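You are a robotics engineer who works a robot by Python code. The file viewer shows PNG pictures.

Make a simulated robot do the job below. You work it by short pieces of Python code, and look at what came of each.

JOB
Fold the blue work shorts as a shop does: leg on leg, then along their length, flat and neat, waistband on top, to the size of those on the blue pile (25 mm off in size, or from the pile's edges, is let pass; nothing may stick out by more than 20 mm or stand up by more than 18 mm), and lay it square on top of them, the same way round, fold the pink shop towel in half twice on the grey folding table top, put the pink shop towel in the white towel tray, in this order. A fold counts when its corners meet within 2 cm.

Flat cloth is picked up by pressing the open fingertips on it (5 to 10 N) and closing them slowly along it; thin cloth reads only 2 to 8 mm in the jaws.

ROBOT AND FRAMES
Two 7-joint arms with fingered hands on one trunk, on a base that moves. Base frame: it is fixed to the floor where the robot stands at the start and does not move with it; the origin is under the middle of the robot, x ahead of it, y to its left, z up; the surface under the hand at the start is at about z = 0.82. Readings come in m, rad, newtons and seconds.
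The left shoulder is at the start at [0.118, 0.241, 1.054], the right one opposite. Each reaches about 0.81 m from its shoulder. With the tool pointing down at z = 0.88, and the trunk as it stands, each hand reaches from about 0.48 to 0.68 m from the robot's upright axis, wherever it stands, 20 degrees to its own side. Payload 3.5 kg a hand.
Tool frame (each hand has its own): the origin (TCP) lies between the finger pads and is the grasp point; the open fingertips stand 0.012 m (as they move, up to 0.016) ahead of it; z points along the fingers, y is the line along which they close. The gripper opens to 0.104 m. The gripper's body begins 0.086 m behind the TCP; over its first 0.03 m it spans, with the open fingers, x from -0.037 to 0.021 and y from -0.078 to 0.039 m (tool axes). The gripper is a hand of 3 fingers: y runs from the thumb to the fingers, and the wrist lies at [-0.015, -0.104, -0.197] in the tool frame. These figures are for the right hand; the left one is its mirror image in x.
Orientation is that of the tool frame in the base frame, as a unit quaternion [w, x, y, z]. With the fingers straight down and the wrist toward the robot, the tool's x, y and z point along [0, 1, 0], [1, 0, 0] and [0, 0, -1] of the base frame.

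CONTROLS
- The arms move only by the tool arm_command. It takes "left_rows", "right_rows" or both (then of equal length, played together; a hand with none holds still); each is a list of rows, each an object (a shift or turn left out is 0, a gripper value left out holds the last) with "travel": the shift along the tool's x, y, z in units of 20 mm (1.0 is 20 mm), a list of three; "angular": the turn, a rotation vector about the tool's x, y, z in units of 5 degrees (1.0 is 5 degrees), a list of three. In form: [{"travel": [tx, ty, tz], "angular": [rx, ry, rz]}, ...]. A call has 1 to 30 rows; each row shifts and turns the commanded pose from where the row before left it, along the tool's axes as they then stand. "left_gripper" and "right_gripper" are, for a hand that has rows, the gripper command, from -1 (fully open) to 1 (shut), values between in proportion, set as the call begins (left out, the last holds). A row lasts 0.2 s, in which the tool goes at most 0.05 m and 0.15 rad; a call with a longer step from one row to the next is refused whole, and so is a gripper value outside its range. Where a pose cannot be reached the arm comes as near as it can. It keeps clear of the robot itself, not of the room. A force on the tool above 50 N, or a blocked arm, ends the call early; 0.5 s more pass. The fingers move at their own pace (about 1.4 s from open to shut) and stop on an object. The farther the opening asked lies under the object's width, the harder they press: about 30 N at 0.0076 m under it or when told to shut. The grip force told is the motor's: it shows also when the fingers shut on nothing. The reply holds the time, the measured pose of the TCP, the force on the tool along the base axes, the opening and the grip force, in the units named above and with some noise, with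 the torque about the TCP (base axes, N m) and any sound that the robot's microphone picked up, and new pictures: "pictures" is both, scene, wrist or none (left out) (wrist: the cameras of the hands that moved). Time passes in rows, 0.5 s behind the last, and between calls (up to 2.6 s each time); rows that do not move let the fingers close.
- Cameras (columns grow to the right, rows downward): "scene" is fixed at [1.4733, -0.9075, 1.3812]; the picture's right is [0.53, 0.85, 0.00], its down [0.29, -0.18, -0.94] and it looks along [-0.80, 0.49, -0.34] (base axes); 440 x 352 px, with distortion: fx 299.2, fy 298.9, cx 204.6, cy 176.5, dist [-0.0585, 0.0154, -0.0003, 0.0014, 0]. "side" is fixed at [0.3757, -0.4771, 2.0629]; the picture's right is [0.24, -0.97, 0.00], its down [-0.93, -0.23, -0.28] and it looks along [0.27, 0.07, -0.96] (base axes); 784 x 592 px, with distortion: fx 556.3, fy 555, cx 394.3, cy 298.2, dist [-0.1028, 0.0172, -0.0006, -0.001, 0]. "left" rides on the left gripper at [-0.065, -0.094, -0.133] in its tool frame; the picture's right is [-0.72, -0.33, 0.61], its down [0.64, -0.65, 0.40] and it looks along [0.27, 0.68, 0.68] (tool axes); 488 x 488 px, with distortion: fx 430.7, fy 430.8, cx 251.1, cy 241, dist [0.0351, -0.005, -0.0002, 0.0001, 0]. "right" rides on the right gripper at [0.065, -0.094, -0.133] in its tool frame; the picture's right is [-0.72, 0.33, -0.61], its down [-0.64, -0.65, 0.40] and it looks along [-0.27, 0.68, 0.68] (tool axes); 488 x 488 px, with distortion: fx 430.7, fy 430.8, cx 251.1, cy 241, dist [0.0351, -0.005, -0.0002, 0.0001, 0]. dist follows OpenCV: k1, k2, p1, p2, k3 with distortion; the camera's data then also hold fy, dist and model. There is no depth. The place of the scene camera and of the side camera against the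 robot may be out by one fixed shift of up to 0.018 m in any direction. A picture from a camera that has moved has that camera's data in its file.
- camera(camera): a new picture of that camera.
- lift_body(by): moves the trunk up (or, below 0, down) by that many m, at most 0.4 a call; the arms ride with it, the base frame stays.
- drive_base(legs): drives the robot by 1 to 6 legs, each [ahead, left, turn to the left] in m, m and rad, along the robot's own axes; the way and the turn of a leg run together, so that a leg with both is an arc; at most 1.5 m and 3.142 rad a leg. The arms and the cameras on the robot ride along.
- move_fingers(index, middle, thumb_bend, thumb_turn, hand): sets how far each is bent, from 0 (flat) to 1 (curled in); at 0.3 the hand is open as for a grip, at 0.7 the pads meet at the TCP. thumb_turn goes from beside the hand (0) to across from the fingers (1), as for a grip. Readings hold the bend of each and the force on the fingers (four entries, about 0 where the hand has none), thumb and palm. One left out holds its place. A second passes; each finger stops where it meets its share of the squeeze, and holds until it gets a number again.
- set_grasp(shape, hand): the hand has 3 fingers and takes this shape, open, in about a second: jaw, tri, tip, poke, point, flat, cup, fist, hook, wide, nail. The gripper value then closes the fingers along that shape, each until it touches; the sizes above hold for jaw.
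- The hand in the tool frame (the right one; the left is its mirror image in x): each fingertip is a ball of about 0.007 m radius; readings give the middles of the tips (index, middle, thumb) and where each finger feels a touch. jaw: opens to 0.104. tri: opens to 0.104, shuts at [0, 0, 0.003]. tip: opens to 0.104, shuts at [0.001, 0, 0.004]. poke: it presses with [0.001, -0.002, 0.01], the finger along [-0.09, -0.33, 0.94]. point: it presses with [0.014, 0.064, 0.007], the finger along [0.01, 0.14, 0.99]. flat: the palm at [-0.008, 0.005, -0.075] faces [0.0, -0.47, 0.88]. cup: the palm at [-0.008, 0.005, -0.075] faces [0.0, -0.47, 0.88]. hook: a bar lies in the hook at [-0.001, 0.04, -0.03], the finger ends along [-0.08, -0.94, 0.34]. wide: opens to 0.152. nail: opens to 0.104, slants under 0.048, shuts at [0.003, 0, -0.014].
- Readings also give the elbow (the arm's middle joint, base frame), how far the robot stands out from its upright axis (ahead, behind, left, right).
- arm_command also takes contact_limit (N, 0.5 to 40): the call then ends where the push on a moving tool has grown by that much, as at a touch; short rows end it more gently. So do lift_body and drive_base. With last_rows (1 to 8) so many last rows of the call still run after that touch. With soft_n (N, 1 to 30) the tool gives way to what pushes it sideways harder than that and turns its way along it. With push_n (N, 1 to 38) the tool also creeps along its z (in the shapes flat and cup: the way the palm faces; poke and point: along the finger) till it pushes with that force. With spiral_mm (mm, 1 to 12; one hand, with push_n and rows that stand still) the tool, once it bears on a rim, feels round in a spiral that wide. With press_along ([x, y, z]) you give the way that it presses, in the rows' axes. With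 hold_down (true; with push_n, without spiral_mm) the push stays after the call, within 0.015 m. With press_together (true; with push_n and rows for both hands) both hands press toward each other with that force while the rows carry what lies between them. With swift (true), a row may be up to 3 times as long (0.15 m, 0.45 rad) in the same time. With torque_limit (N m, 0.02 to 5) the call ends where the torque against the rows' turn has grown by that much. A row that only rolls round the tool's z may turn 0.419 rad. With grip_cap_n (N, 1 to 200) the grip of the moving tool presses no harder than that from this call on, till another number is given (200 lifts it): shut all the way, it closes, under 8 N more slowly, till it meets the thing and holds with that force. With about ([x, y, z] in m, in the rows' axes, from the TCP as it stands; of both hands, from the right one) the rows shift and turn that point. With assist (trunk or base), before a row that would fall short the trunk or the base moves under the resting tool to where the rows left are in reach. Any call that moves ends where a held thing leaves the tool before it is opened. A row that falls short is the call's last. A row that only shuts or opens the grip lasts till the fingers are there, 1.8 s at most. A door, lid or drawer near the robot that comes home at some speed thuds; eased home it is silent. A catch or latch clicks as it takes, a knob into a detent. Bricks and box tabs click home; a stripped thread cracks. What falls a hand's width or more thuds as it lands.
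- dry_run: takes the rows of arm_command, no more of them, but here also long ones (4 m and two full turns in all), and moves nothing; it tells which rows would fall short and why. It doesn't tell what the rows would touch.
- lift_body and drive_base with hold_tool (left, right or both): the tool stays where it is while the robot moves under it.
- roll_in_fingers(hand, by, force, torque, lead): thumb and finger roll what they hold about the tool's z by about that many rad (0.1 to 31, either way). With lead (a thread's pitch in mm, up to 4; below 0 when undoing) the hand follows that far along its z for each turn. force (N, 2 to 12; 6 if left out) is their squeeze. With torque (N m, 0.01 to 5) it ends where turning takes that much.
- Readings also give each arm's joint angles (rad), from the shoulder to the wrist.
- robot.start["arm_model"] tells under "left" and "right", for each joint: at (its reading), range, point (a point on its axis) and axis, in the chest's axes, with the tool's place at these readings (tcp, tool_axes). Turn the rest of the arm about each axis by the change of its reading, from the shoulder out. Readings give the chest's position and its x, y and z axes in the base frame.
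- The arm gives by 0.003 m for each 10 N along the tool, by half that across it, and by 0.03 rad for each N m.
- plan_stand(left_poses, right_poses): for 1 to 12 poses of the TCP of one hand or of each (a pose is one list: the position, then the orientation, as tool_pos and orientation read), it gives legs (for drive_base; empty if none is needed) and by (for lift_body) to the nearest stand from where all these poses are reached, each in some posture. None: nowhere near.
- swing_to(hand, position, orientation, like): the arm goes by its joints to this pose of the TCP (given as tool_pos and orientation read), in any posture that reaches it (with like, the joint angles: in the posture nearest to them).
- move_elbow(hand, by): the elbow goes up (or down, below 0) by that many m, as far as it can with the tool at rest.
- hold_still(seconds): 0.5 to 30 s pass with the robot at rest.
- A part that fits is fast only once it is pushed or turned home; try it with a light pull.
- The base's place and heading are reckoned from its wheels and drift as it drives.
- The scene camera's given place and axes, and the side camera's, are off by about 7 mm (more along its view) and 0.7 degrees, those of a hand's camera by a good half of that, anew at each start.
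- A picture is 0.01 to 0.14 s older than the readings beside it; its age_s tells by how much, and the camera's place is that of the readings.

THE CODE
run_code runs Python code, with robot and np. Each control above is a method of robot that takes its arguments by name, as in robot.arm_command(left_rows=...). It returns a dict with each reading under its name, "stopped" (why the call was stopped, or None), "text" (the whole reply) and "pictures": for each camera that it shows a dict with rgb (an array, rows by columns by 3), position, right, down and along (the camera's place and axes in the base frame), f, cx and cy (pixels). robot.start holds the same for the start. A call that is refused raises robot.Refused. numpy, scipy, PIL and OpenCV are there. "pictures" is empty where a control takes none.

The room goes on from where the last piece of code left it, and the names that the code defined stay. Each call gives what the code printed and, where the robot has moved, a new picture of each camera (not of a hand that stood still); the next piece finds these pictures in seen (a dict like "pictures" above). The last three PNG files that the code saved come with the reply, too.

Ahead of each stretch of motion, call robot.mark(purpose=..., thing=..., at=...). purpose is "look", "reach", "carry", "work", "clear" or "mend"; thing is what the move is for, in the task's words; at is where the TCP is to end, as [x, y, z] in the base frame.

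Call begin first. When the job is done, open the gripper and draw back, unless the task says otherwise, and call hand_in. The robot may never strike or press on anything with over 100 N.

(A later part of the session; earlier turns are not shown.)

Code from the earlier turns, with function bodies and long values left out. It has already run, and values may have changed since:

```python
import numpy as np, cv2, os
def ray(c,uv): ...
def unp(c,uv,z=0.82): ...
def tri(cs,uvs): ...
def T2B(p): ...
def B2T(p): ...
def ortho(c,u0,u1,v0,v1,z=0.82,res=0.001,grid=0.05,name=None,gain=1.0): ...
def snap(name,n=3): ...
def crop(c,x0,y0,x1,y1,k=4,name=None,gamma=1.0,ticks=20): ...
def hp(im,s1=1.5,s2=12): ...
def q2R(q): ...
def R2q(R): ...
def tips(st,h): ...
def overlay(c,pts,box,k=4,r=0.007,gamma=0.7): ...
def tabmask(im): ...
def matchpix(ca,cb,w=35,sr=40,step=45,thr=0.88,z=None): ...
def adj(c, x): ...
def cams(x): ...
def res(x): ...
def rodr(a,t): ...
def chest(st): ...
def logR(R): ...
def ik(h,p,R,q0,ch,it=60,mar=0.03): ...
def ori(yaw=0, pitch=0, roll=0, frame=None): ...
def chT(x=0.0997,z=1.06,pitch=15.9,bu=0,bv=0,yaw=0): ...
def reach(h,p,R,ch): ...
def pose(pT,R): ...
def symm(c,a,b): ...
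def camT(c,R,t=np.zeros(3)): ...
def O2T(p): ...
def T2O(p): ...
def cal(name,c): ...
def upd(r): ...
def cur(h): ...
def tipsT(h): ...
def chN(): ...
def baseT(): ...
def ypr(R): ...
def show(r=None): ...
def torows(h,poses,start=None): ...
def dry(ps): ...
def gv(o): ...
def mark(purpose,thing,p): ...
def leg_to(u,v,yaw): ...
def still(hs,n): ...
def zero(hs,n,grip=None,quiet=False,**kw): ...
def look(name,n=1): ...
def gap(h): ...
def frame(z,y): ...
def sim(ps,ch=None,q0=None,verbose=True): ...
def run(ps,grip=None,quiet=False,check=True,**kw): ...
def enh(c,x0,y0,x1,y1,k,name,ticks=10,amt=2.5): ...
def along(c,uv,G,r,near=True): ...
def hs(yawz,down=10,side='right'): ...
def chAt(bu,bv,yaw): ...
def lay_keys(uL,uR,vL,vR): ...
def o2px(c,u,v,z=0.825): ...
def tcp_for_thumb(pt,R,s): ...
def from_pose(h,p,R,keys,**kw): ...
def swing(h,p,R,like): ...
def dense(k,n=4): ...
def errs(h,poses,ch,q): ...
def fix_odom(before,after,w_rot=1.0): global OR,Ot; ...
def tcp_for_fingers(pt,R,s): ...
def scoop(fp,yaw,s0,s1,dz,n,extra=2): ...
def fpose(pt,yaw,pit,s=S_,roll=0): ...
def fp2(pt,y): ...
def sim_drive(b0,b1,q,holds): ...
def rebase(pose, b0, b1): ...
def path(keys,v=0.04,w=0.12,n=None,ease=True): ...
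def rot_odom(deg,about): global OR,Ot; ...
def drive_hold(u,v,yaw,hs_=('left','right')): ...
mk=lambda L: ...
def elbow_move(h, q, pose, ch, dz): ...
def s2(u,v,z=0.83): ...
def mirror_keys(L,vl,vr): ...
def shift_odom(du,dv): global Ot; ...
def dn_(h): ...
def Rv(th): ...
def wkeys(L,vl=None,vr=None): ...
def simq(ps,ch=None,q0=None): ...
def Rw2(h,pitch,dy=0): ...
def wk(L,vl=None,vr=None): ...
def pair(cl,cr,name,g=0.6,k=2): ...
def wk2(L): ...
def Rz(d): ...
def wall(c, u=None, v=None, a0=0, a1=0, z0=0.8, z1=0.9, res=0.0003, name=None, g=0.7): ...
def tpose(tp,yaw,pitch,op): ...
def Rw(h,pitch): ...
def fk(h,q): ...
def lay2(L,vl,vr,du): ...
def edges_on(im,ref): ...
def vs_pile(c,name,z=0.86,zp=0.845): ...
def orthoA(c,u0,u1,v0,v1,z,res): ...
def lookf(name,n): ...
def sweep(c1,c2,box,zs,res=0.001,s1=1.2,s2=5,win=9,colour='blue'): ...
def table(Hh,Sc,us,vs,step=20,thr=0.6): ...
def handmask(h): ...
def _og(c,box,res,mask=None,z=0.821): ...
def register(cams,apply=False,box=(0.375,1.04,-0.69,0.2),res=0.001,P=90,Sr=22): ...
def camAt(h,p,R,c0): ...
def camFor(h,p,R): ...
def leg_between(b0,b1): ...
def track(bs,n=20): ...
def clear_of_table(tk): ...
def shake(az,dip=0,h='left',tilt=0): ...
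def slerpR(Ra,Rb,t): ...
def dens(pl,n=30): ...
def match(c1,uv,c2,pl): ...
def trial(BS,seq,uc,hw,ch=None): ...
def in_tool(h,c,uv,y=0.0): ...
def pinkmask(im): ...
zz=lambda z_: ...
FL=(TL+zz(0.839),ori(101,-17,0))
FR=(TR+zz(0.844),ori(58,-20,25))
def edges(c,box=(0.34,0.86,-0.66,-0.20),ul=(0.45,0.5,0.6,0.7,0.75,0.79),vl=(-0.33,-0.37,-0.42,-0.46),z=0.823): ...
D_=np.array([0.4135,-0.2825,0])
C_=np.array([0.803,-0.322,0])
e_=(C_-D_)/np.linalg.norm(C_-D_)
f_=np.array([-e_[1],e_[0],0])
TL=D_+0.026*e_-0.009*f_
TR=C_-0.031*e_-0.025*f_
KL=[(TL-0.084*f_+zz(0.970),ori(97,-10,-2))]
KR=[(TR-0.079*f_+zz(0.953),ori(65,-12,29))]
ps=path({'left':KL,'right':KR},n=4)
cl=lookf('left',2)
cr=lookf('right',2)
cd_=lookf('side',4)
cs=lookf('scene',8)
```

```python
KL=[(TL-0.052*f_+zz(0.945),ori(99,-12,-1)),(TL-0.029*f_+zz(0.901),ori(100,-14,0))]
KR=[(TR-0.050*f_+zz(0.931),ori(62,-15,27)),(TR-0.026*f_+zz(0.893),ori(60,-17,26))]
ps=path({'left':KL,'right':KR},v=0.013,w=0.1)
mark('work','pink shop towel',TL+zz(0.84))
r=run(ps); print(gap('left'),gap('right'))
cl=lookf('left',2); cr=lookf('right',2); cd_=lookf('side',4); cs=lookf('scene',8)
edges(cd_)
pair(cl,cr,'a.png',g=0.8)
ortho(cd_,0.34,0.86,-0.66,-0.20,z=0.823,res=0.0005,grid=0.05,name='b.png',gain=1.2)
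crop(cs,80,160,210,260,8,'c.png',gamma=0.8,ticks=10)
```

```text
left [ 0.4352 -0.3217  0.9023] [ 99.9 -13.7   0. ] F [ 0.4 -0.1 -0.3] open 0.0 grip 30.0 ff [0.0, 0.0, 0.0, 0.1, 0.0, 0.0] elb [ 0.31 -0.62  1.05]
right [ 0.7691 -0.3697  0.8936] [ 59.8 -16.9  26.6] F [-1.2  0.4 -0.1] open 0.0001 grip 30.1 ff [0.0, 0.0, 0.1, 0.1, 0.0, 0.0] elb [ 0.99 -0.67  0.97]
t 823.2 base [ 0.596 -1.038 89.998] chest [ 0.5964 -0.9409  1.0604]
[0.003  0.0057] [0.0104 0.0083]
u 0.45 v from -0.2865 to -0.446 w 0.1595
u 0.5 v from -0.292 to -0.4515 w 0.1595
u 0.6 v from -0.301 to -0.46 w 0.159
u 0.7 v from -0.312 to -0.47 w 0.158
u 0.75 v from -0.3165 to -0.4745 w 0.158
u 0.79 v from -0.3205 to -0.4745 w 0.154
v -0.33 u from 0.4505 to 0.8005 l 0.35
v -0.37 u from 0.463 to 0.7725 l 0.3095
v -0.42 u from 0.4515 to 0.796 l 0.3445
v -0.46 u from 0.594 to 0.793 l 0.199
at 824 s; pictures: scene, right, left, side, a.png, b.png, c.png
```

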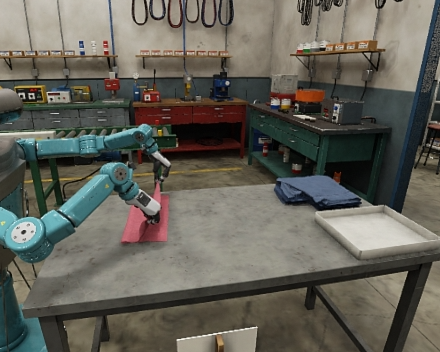

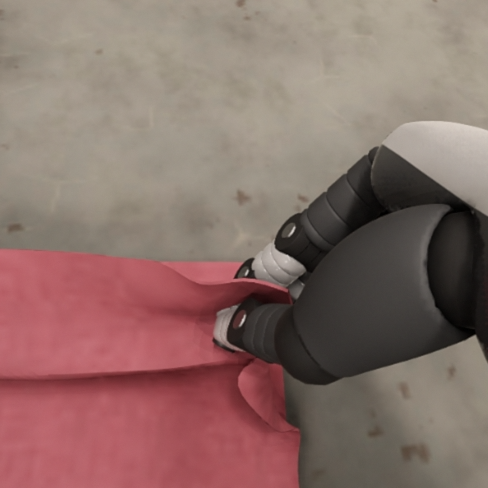

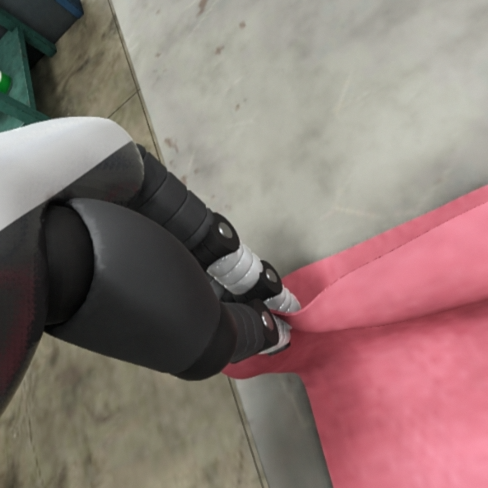

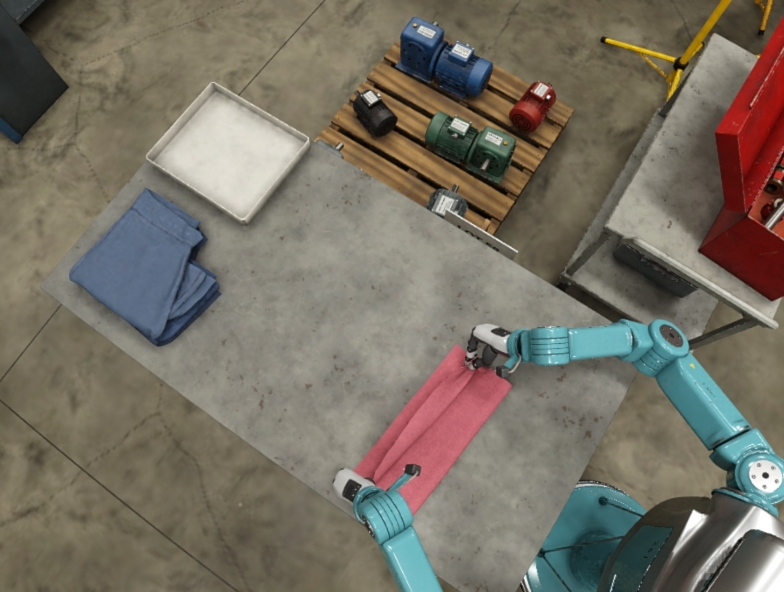

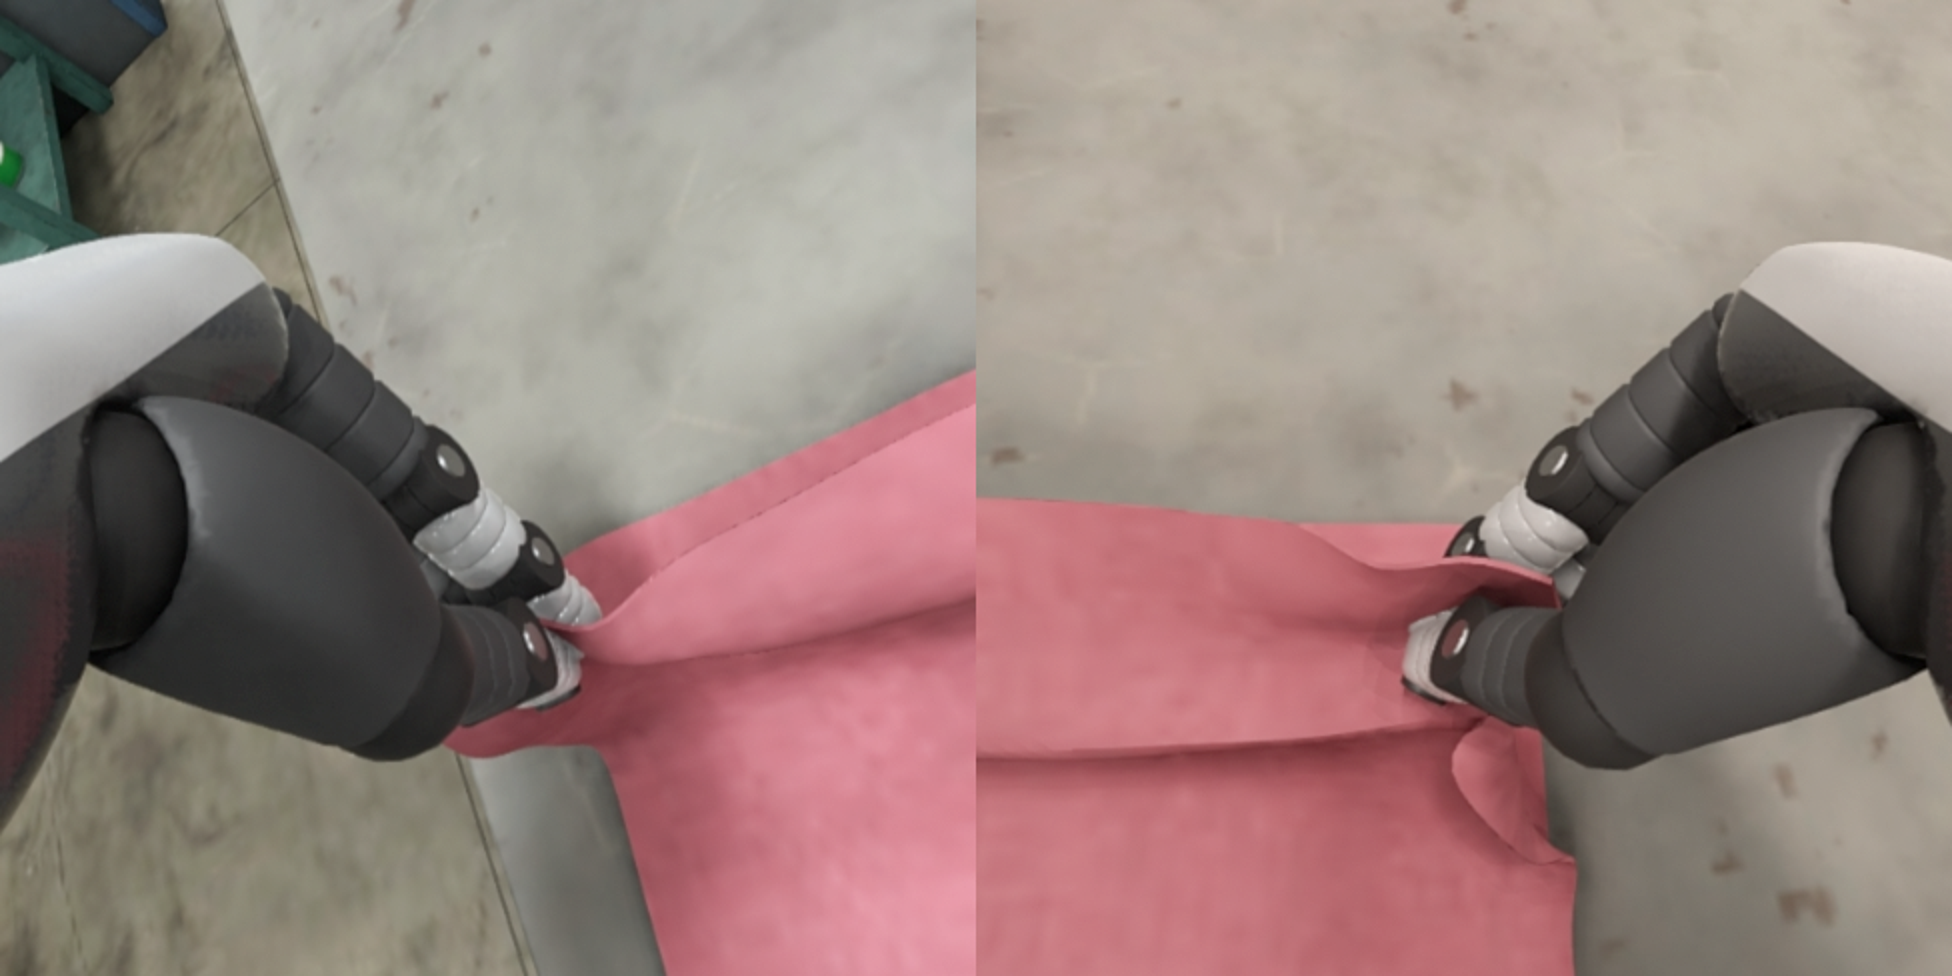

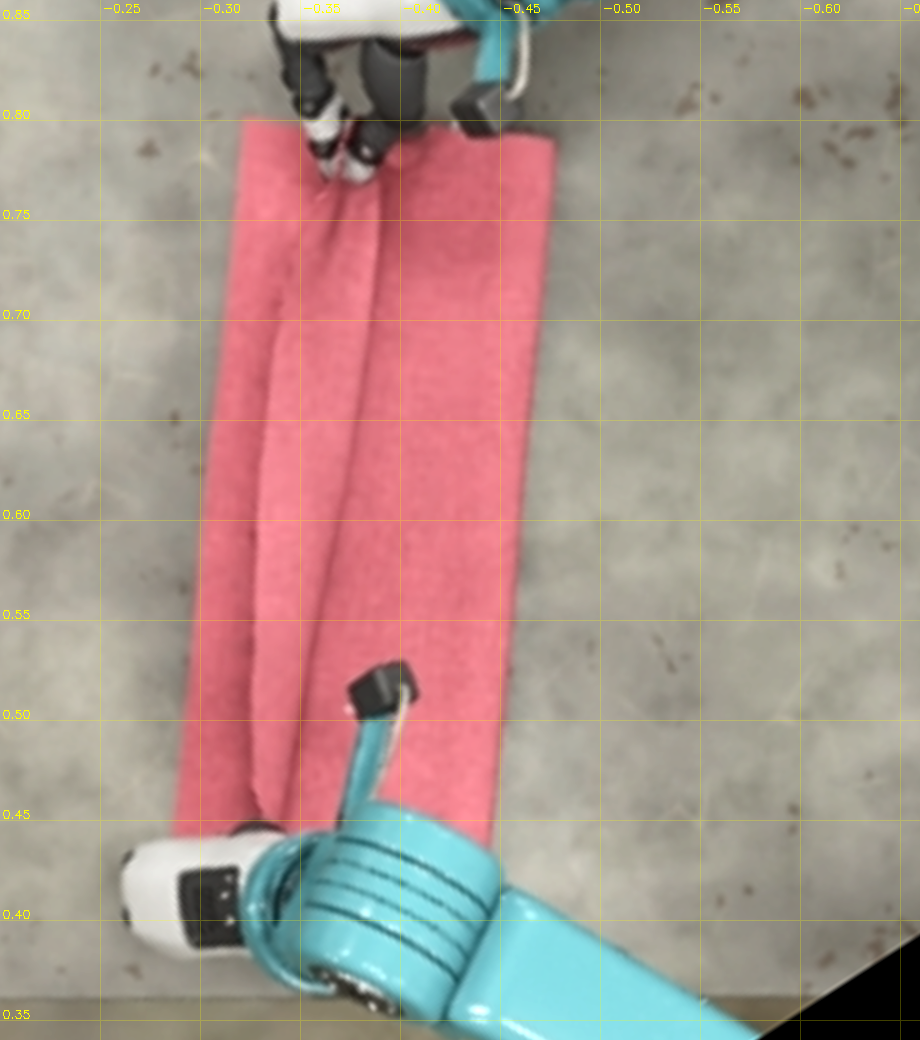

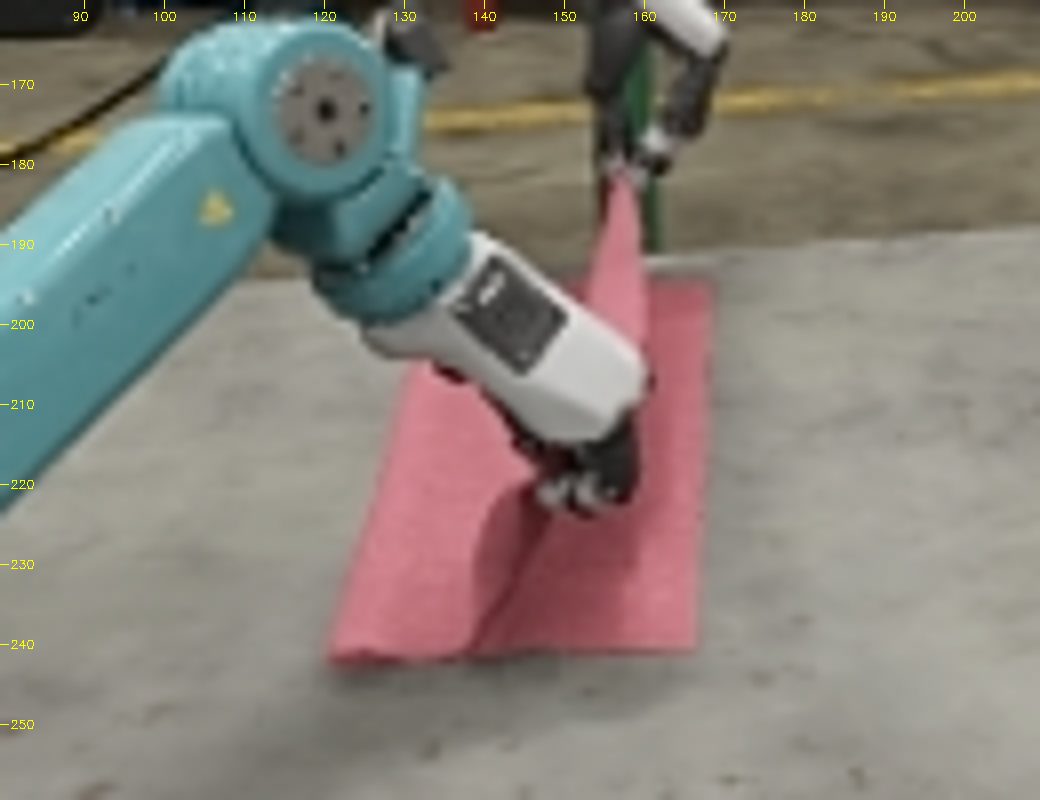

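```python
EL=D_+0.026*e_; ER=C_-0.031*e_
def Lp(d,h): return EL-d*f_+zz(0.822+h)
def Rp(d,h): return ER-d*f_+zz(0.822+h)
KL=[(Lp(0.085,0.128),ori(98,-11,-1)),(Lp(0.133,0.160),ori(96,-8,-3))]
KR=[(Rp(0.098,0.113),ori(63,-14,28)),(Rp(0.147,0.142),ori(68,-10,30))]
mark('mend','pink shop towel',KL[-1][0])
r=run(path({'left':KL,'right':KR},v=0.018,w=0.1),quiet=True)
cd_=lookf('side',2); edges(cd_,vl=())
KL=[(Lp(0.095,0.124),ori(98,-11,-1)),(Lp(0.055,0.084),ori(100,-14,0))]
KR=[(Rp(0.110,0.105),ori(63,-14,28)),(Rp(0.070,0.066),ori(60,-17,26))]
mark('work','pink shop towel',TL+zz(0.84))
r=run(path({'left':KL,'right':KR},v=0.014,w=0.1)); print(gap('left'),gap('right'))
cl=lookf('left',2); cr=lookf('right',2); cd_=lookf('side',4); cs=lookf('scene',8)
edges(cd_)
pair(cl,cr,'a.png',g=0.8)
ortho(cd_,0.34,0.86,-0.66,-0.20,z=0.823,res=0.0005,grid=0.05,name='b.png',gain=1.2)
crop(cs,80,160,210,260,8,'c.png',gamma=0.8,ticks=10)
```

```text
u 0.45 v from -0.287 to -0.466 w 0.179
u 0.5 v from -0.292 to -0.4705 w 0.1785
u 0.6 v from -0.301 to -0.4815 w 0.1805
u 0.7 v from -0.312 to -0.494 w 0.182
u 0.75 v from -0.3165 to -0.497 w 0.1805
u 0.79 v from -0.3205 to -0.4515 w 0.131
left [ 0.4355 -0.3391  0.906 ] [100.  -14.3  -0.3] F [-0.1  0.7  0. ] open 0.0 grip 29.9 ff [0.0, 0.0, 0.0, 0.0, 0.0, 0.0] elb [ 0.29 -0.63  1.04]
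right [ 0.7658 -0.3875  0.888 ] [ 60.3 -16.8  25.9] F [ 0.4  0.3 -0.4] open 0.0001 grip 29.8 ff [0.0, 0.0, 0.1, 0.1, 0.0, 0.0] elb [ 0.99 -0.68  0.97]
t 828.8 base [ 0.596 -1.038 89.998] chest [ 0.5951 -0.9404  1.0608]
[0.003  0.0045] [0.0104 0.0083]
u 0.45 v from -0.287 to -0.4645 w 0.1775
u 0.5 v from -0.292 to -0.4695 w 0.1775
u 0.6 v from -0.3005 to -0.4775 w 0.177
u 0.7 v from -0.312 to -0.485 w 0.173
u 0.75 v from -0.317 to -0.488 w 0.171
u 0.79 v from -0.321 to -0.489 w 0.168
v -0.33 u from 0.443 to 0.8 l 0.357
v -0.37 u from 0.444 to 0.793 l 0.349
v -0.42 u from 0.459 to 0.7855 l 0.3265
v -0.46 u from 0.4395 to 0.785 l 0.3455
at 829 s; pictures: scene, right, left, side, a.png, b.png, c.png
```

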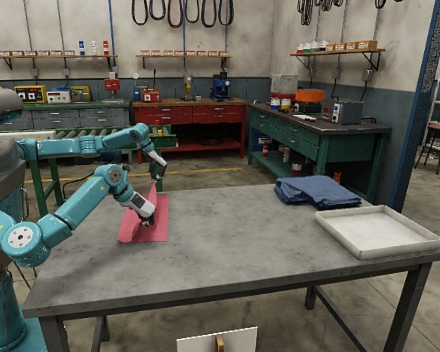

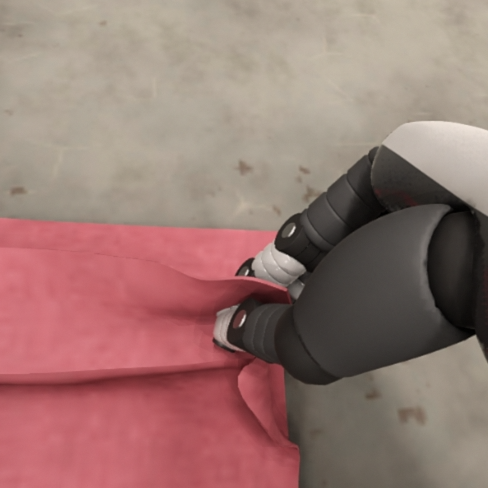

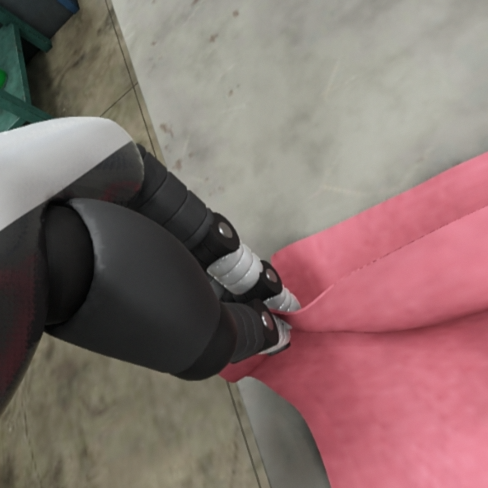

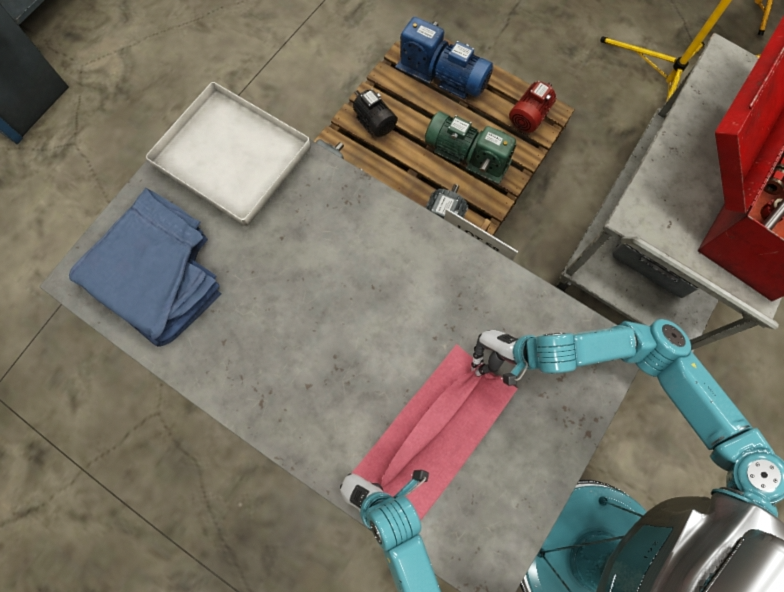

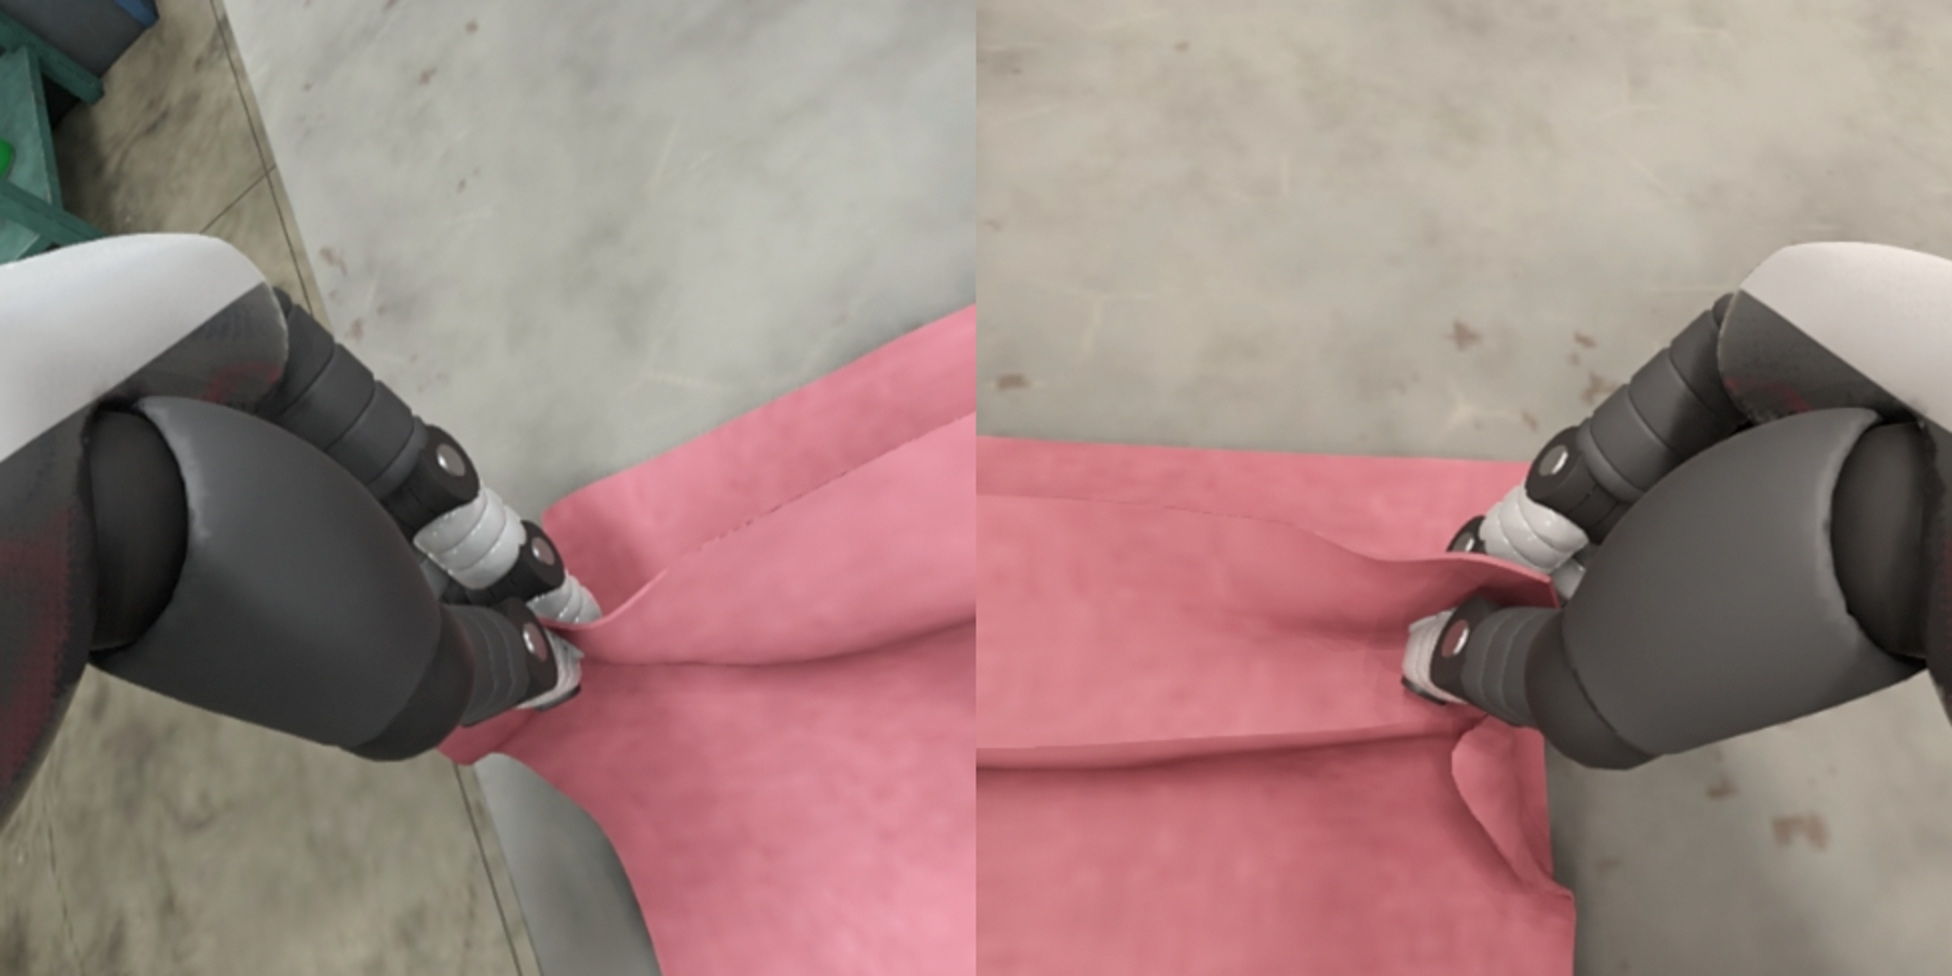

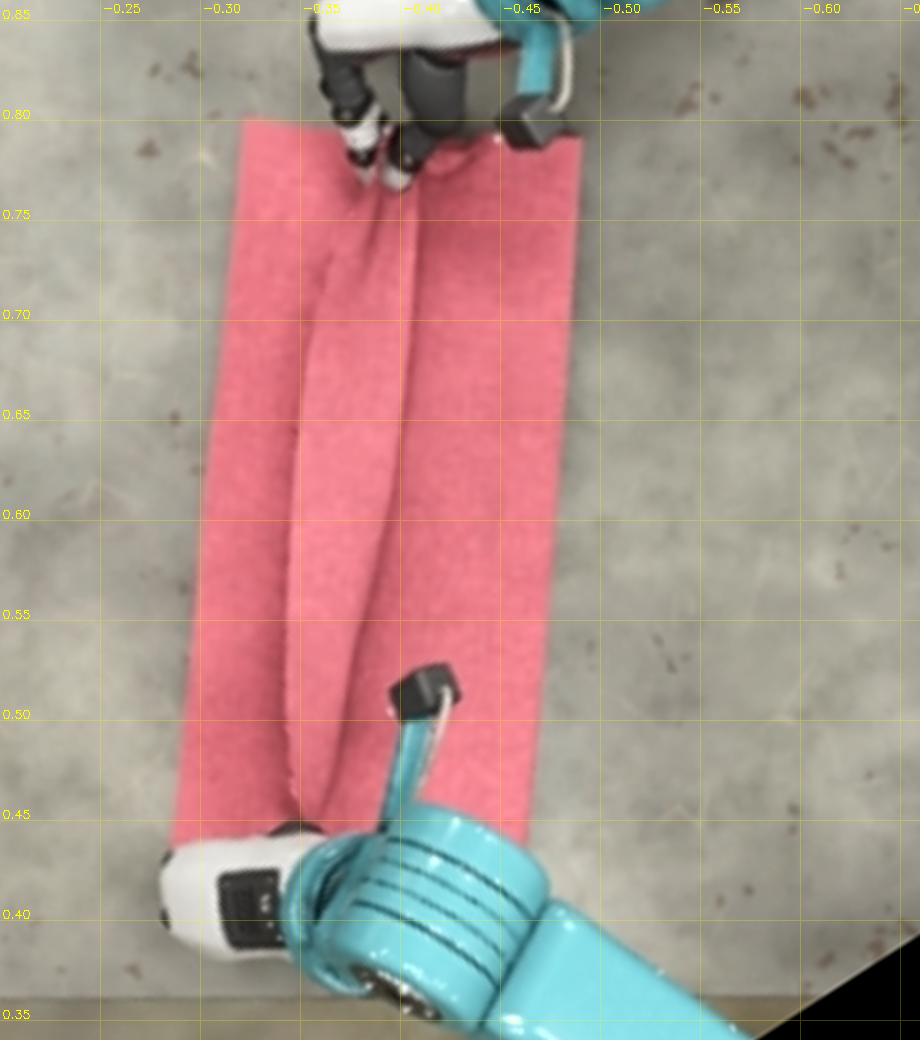

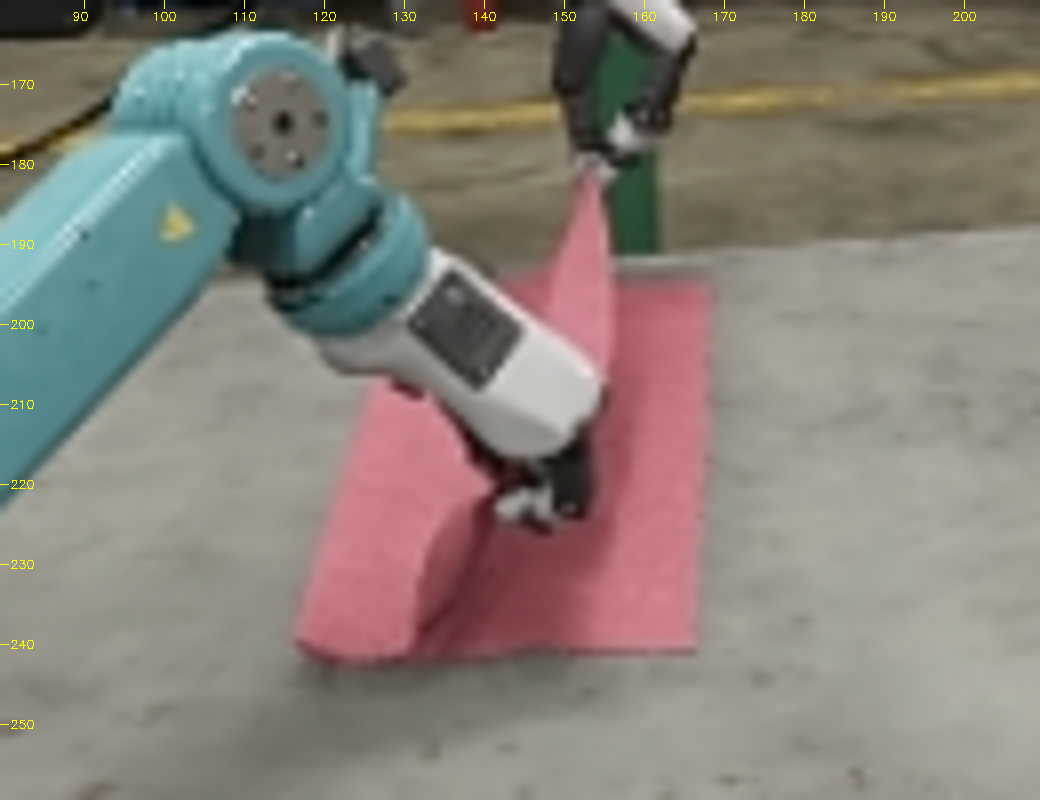

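```python
KL=[(Lp(0.051,0.100),ori(100,-14,0))]
KR=[(Rp(0.068,0.076),ori(60,-17,26))]
r=run(path({'left':KL,'right':KR},n=3)); print(gap('left'),gap('right'))
cd_=lookf('side',4); cs=lookf('scene',8)
edges(cd_,vl=())
crop(cs,80,160,210,260,8,'c.png',gamma=0.8,ticks=10)
```

```text
left [ 0.4337 -0.3357  0.9209] [100.  -14.1   0.1] F [-0.2  0.3  0.3] open 0.0 grip 29.8 ff [0.0, 0.0, 0.0, 0.0, 0.0, 0.0] elb [ 0.3  -0.62  1.05]
right [ 0.7669 -0.3859  0.898 ] [ 59.9 -17.5  26.2] F [-0.5  0.   0.4] open 0.0001 grip 30.0 ff [0.1, 0.0, 0.1, 0.0, 0.0, 0.0] elb [ 0.99 -0.67  0.97]
t 830.1 base [ 0.596 -1.038 89.998] chest [ 0.5952 -0.9403  1.0608]
[0.003  0.0045] [0.0104 0.0083]
u 0.45 v from -0.2865 to -0.4545 w 0.168
u 0.5 v from -0.2915 to -0.458 w 0.1665
u 0.6 v from -0.3005 to -0.4645 w 0.164
u 0.7 v from -0.312 to -0.4725 w 0.1605
u 0.75 v from -0.317 to -0.4765 w 0.1595
u 0.79 v from -0.321 to -0.477 w 0.156
at 830 s; pictures: scene, right, left, side, c.png
```

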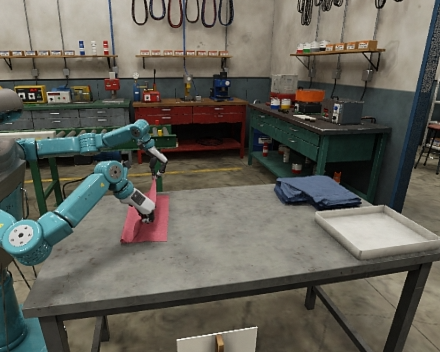

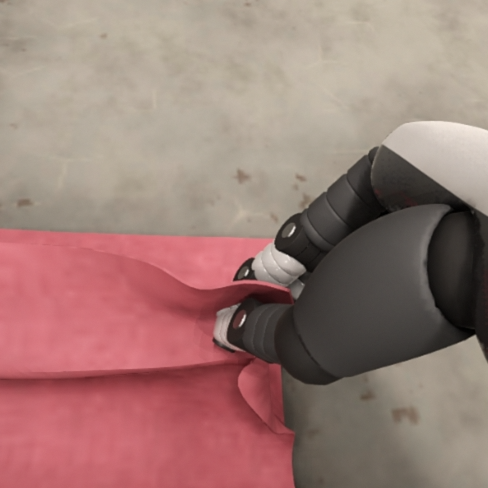

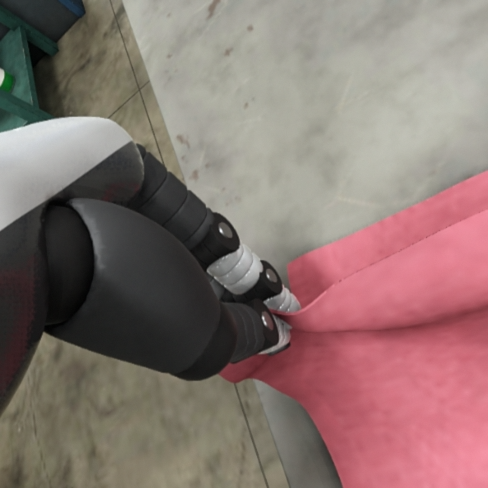

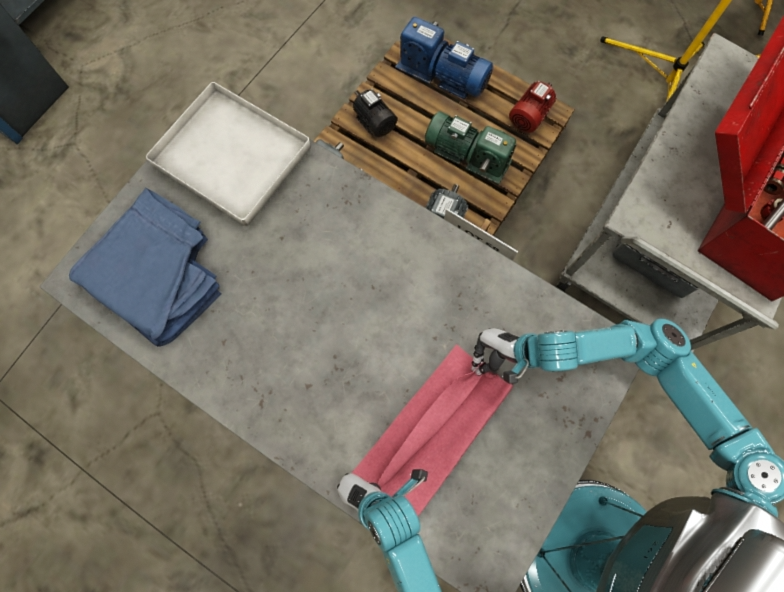

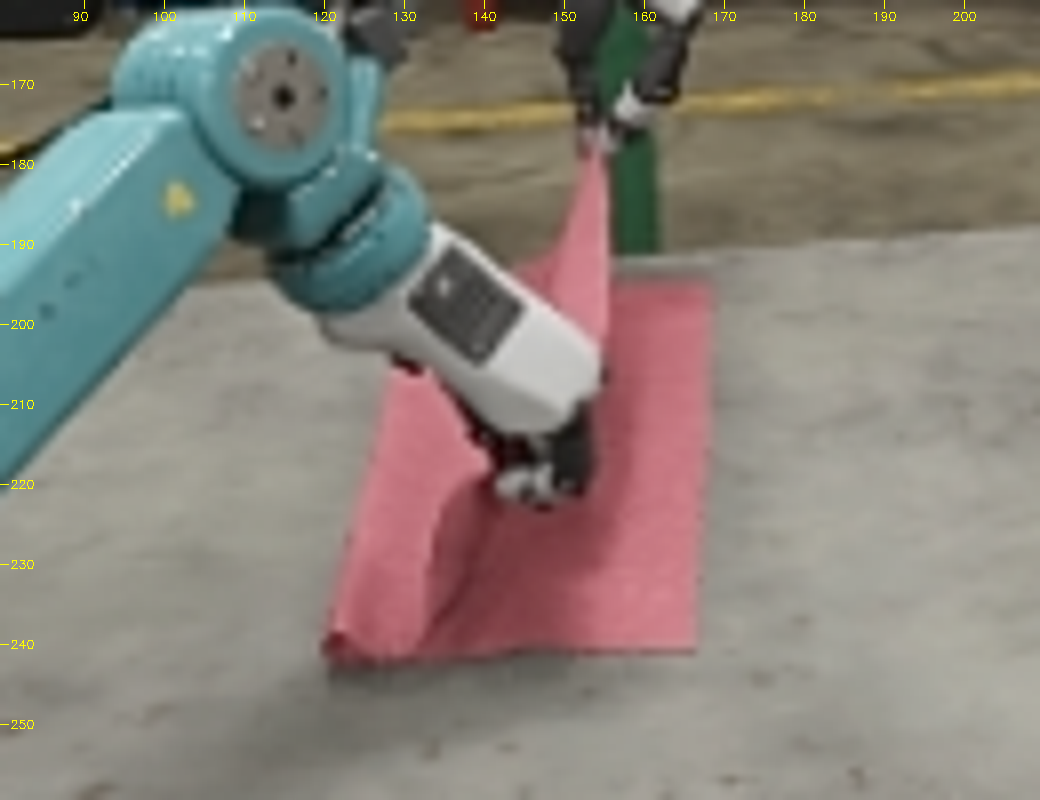

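```python
KL=[(Lp(0.066,0.086),ori(100,-14,0))]
KR=[(Rp(0.088,0.070),ori(60,-17,26))]
r=run(path({'left':KL,'right':KR},n=4)); print(gap('left'),gap('right'))
cd_=lookf('side',4); cs=lookf('scene',8)
edges(cd_,vl=())
crop(cs,80,160,210,260,8,'c.png',gamma=0.8,ticks=10)
```

```text
left [ 0.4327 -0.3515  0.9084] [100. -14.  -0.] F [ 0.7 -0.7  0.6] open 0.0 grip 30.0 ff [0.1, 0.0, 0.1, 0.0, 0.0, 0.1] elb [ 0.28 -0.63  1.04]
right [ 0.7629 -0.4074  0.8902] [ 60.2 -17.1  25.7] F [-0.4 -0.1 -0.8] open 0.0001 grip 29.6 ff [0.0, 0.1, 0.0, 0.0, 0.0, 0.0] elb [ 1.   -0.68  0.97]
t 831.7 base [ 0.596 -1.038 89.998] chest [ 0.5952 -0.9403  1.0608]
[0.003  0.0045] [0.0104 0.0083]
u 0.45 v from -0.2865 to -0.403 w 0.1165
u 0.5 v from -0.2915 to -0.4595 w 0.168
u 0.6 v from -0.3005 to -0.466 w 0.1655
u 0.7 v from -0.312 to -0.4735 w 0.1615
u 0.75 v from -0.317 to -0.4775 w 0.1605
u 0.79 v from -0.321 to -0.472 w 0.151
at 832 s; pictures: scene, right, left, side, c.png
```

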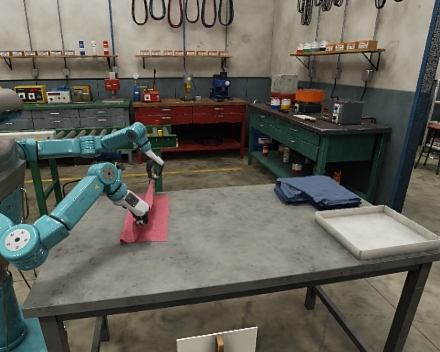

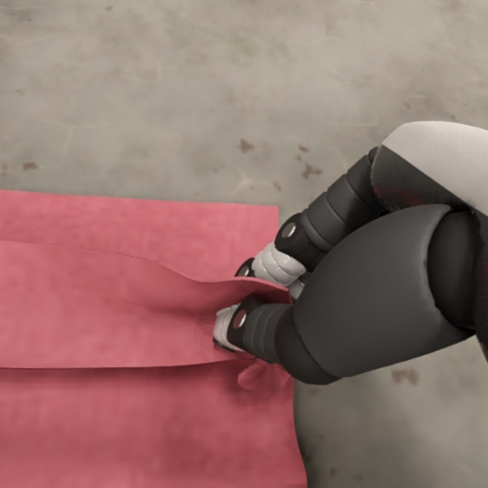

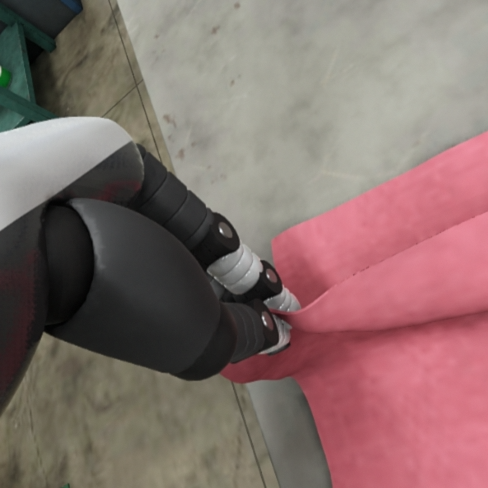

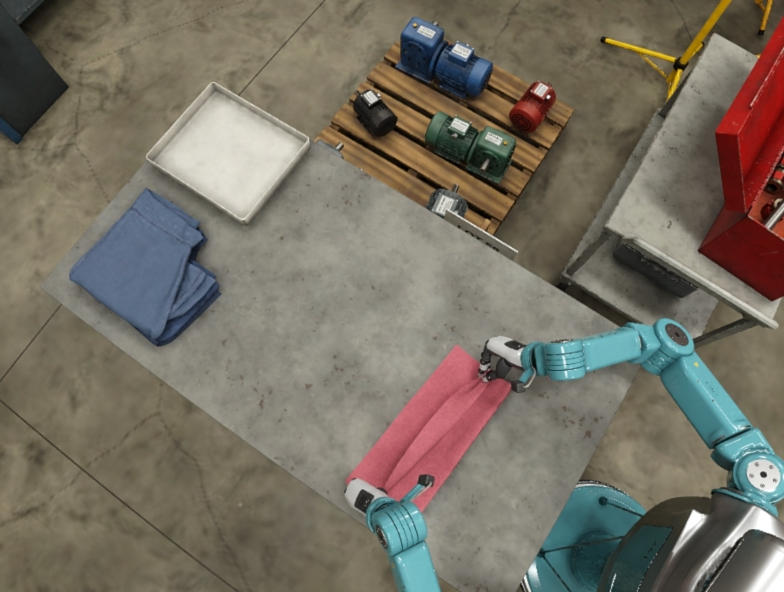

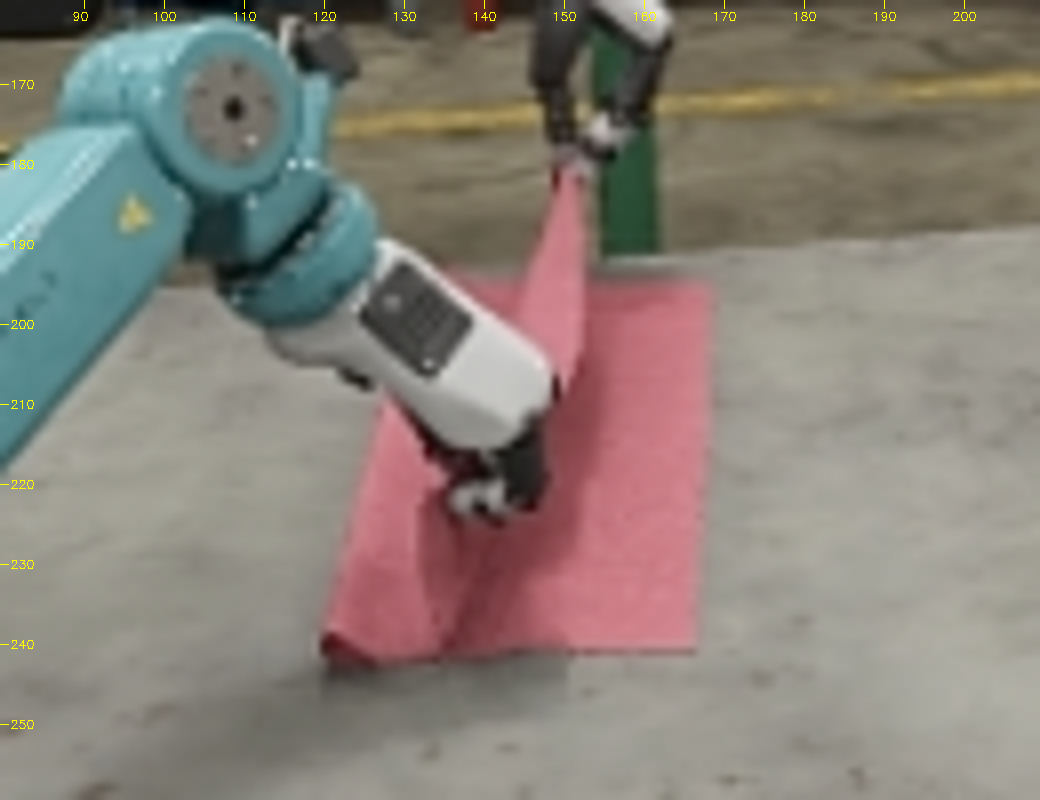

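```python
KL=[(Lp(0.092,0.126),ori(98,-11,-1)),(Lp(0.133,0.160),ori(96,-8,-3))]
KR=[(Rp(0.110,0.110),ori(63,-14,28)),(Rp(0.147,0.142),ori(68,-10,30))]
mark('mend','pink shop towel',KL[-1][0])
r=run(path({'left':KL,'right':KR},v=0.018,w=0.1),quiet=True)
KL=[(Lp(0.094,0.126),ori(98,-11,-1)),(Lp(0.055,0.086),ori(100,-14,0)),(Lp(0.028,0.050),ori(101,-16,0))]
KR=[(Rp(0.111,0.104),ori(63,-14,28)),(Rp(0.072,0.065),ori(60,-17,26)),(Rp(0.043,0.038),ori(58,-19,25))]
mark('work','pink shop towel',TL+zz(0.84))
r=run(path({'left':KL,'right':KR},v=0.014,w=0.1)); print(gap('left'),gap('right'))
cl=lookf('left',2); cr=lookf('right',2); cd_=lookf('side',4); cs=lookf('scene',8)
edges(cd_,vl=())
pair(cl,cr,'a.png',g=0.8)
ortho(cd_,0.34,0.86,-0.66,-0.20,z=0.823,res=0.0005,grid=0.05,name='b.png',gain=1.2)
crop(cs,80,160,210,260,8,'c.png',gamma=0.8,ticks=10)
```

```text
left [ 0.4367 -0.315   0.8714] [101.  -16.1   0.4] F [ 0.7 -0.4  0.4] open 0.0 grip 29.7 ff [0.0, 0.0, 0.1, 0.0, 0.0, 0.0] elb [ 0.33 -0.62  1.04]
right [ 0.7673 -0.3598  0.8601] [ 58.2 -19.   25.2] F [ 0.3  0.1 -0.6] open 0.0001 grip 29.6 ff [0.0, 0.0, 0.0, 0.0, 0.0, 0.0] elb [ 0.97 -0.67  0.96]
t 837.2 base [ 0.596 -1.038 89.998] chest [ 0.595  -0.9402  1.0604]
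[0.003  0.0045] [0.0104 0.0083]
u 0.45 v from -0.287 to -0.4635 w 0.1765
u 0.5 v from -0.2915 to -0.469 w 0.1775
u 0.6 v from -0.301 to -0.4765 w 0.1755
u 0.7 v from -0.312 to -0.482 w 0.17
u 0.75 v from -0.317 to -0.4845 w 0.1675
u 0.79 v from -0.321 to -0.4855 w 0.1645
at 837 s; pictures: scene, right, left, side, a.png, b.png, c.png
```

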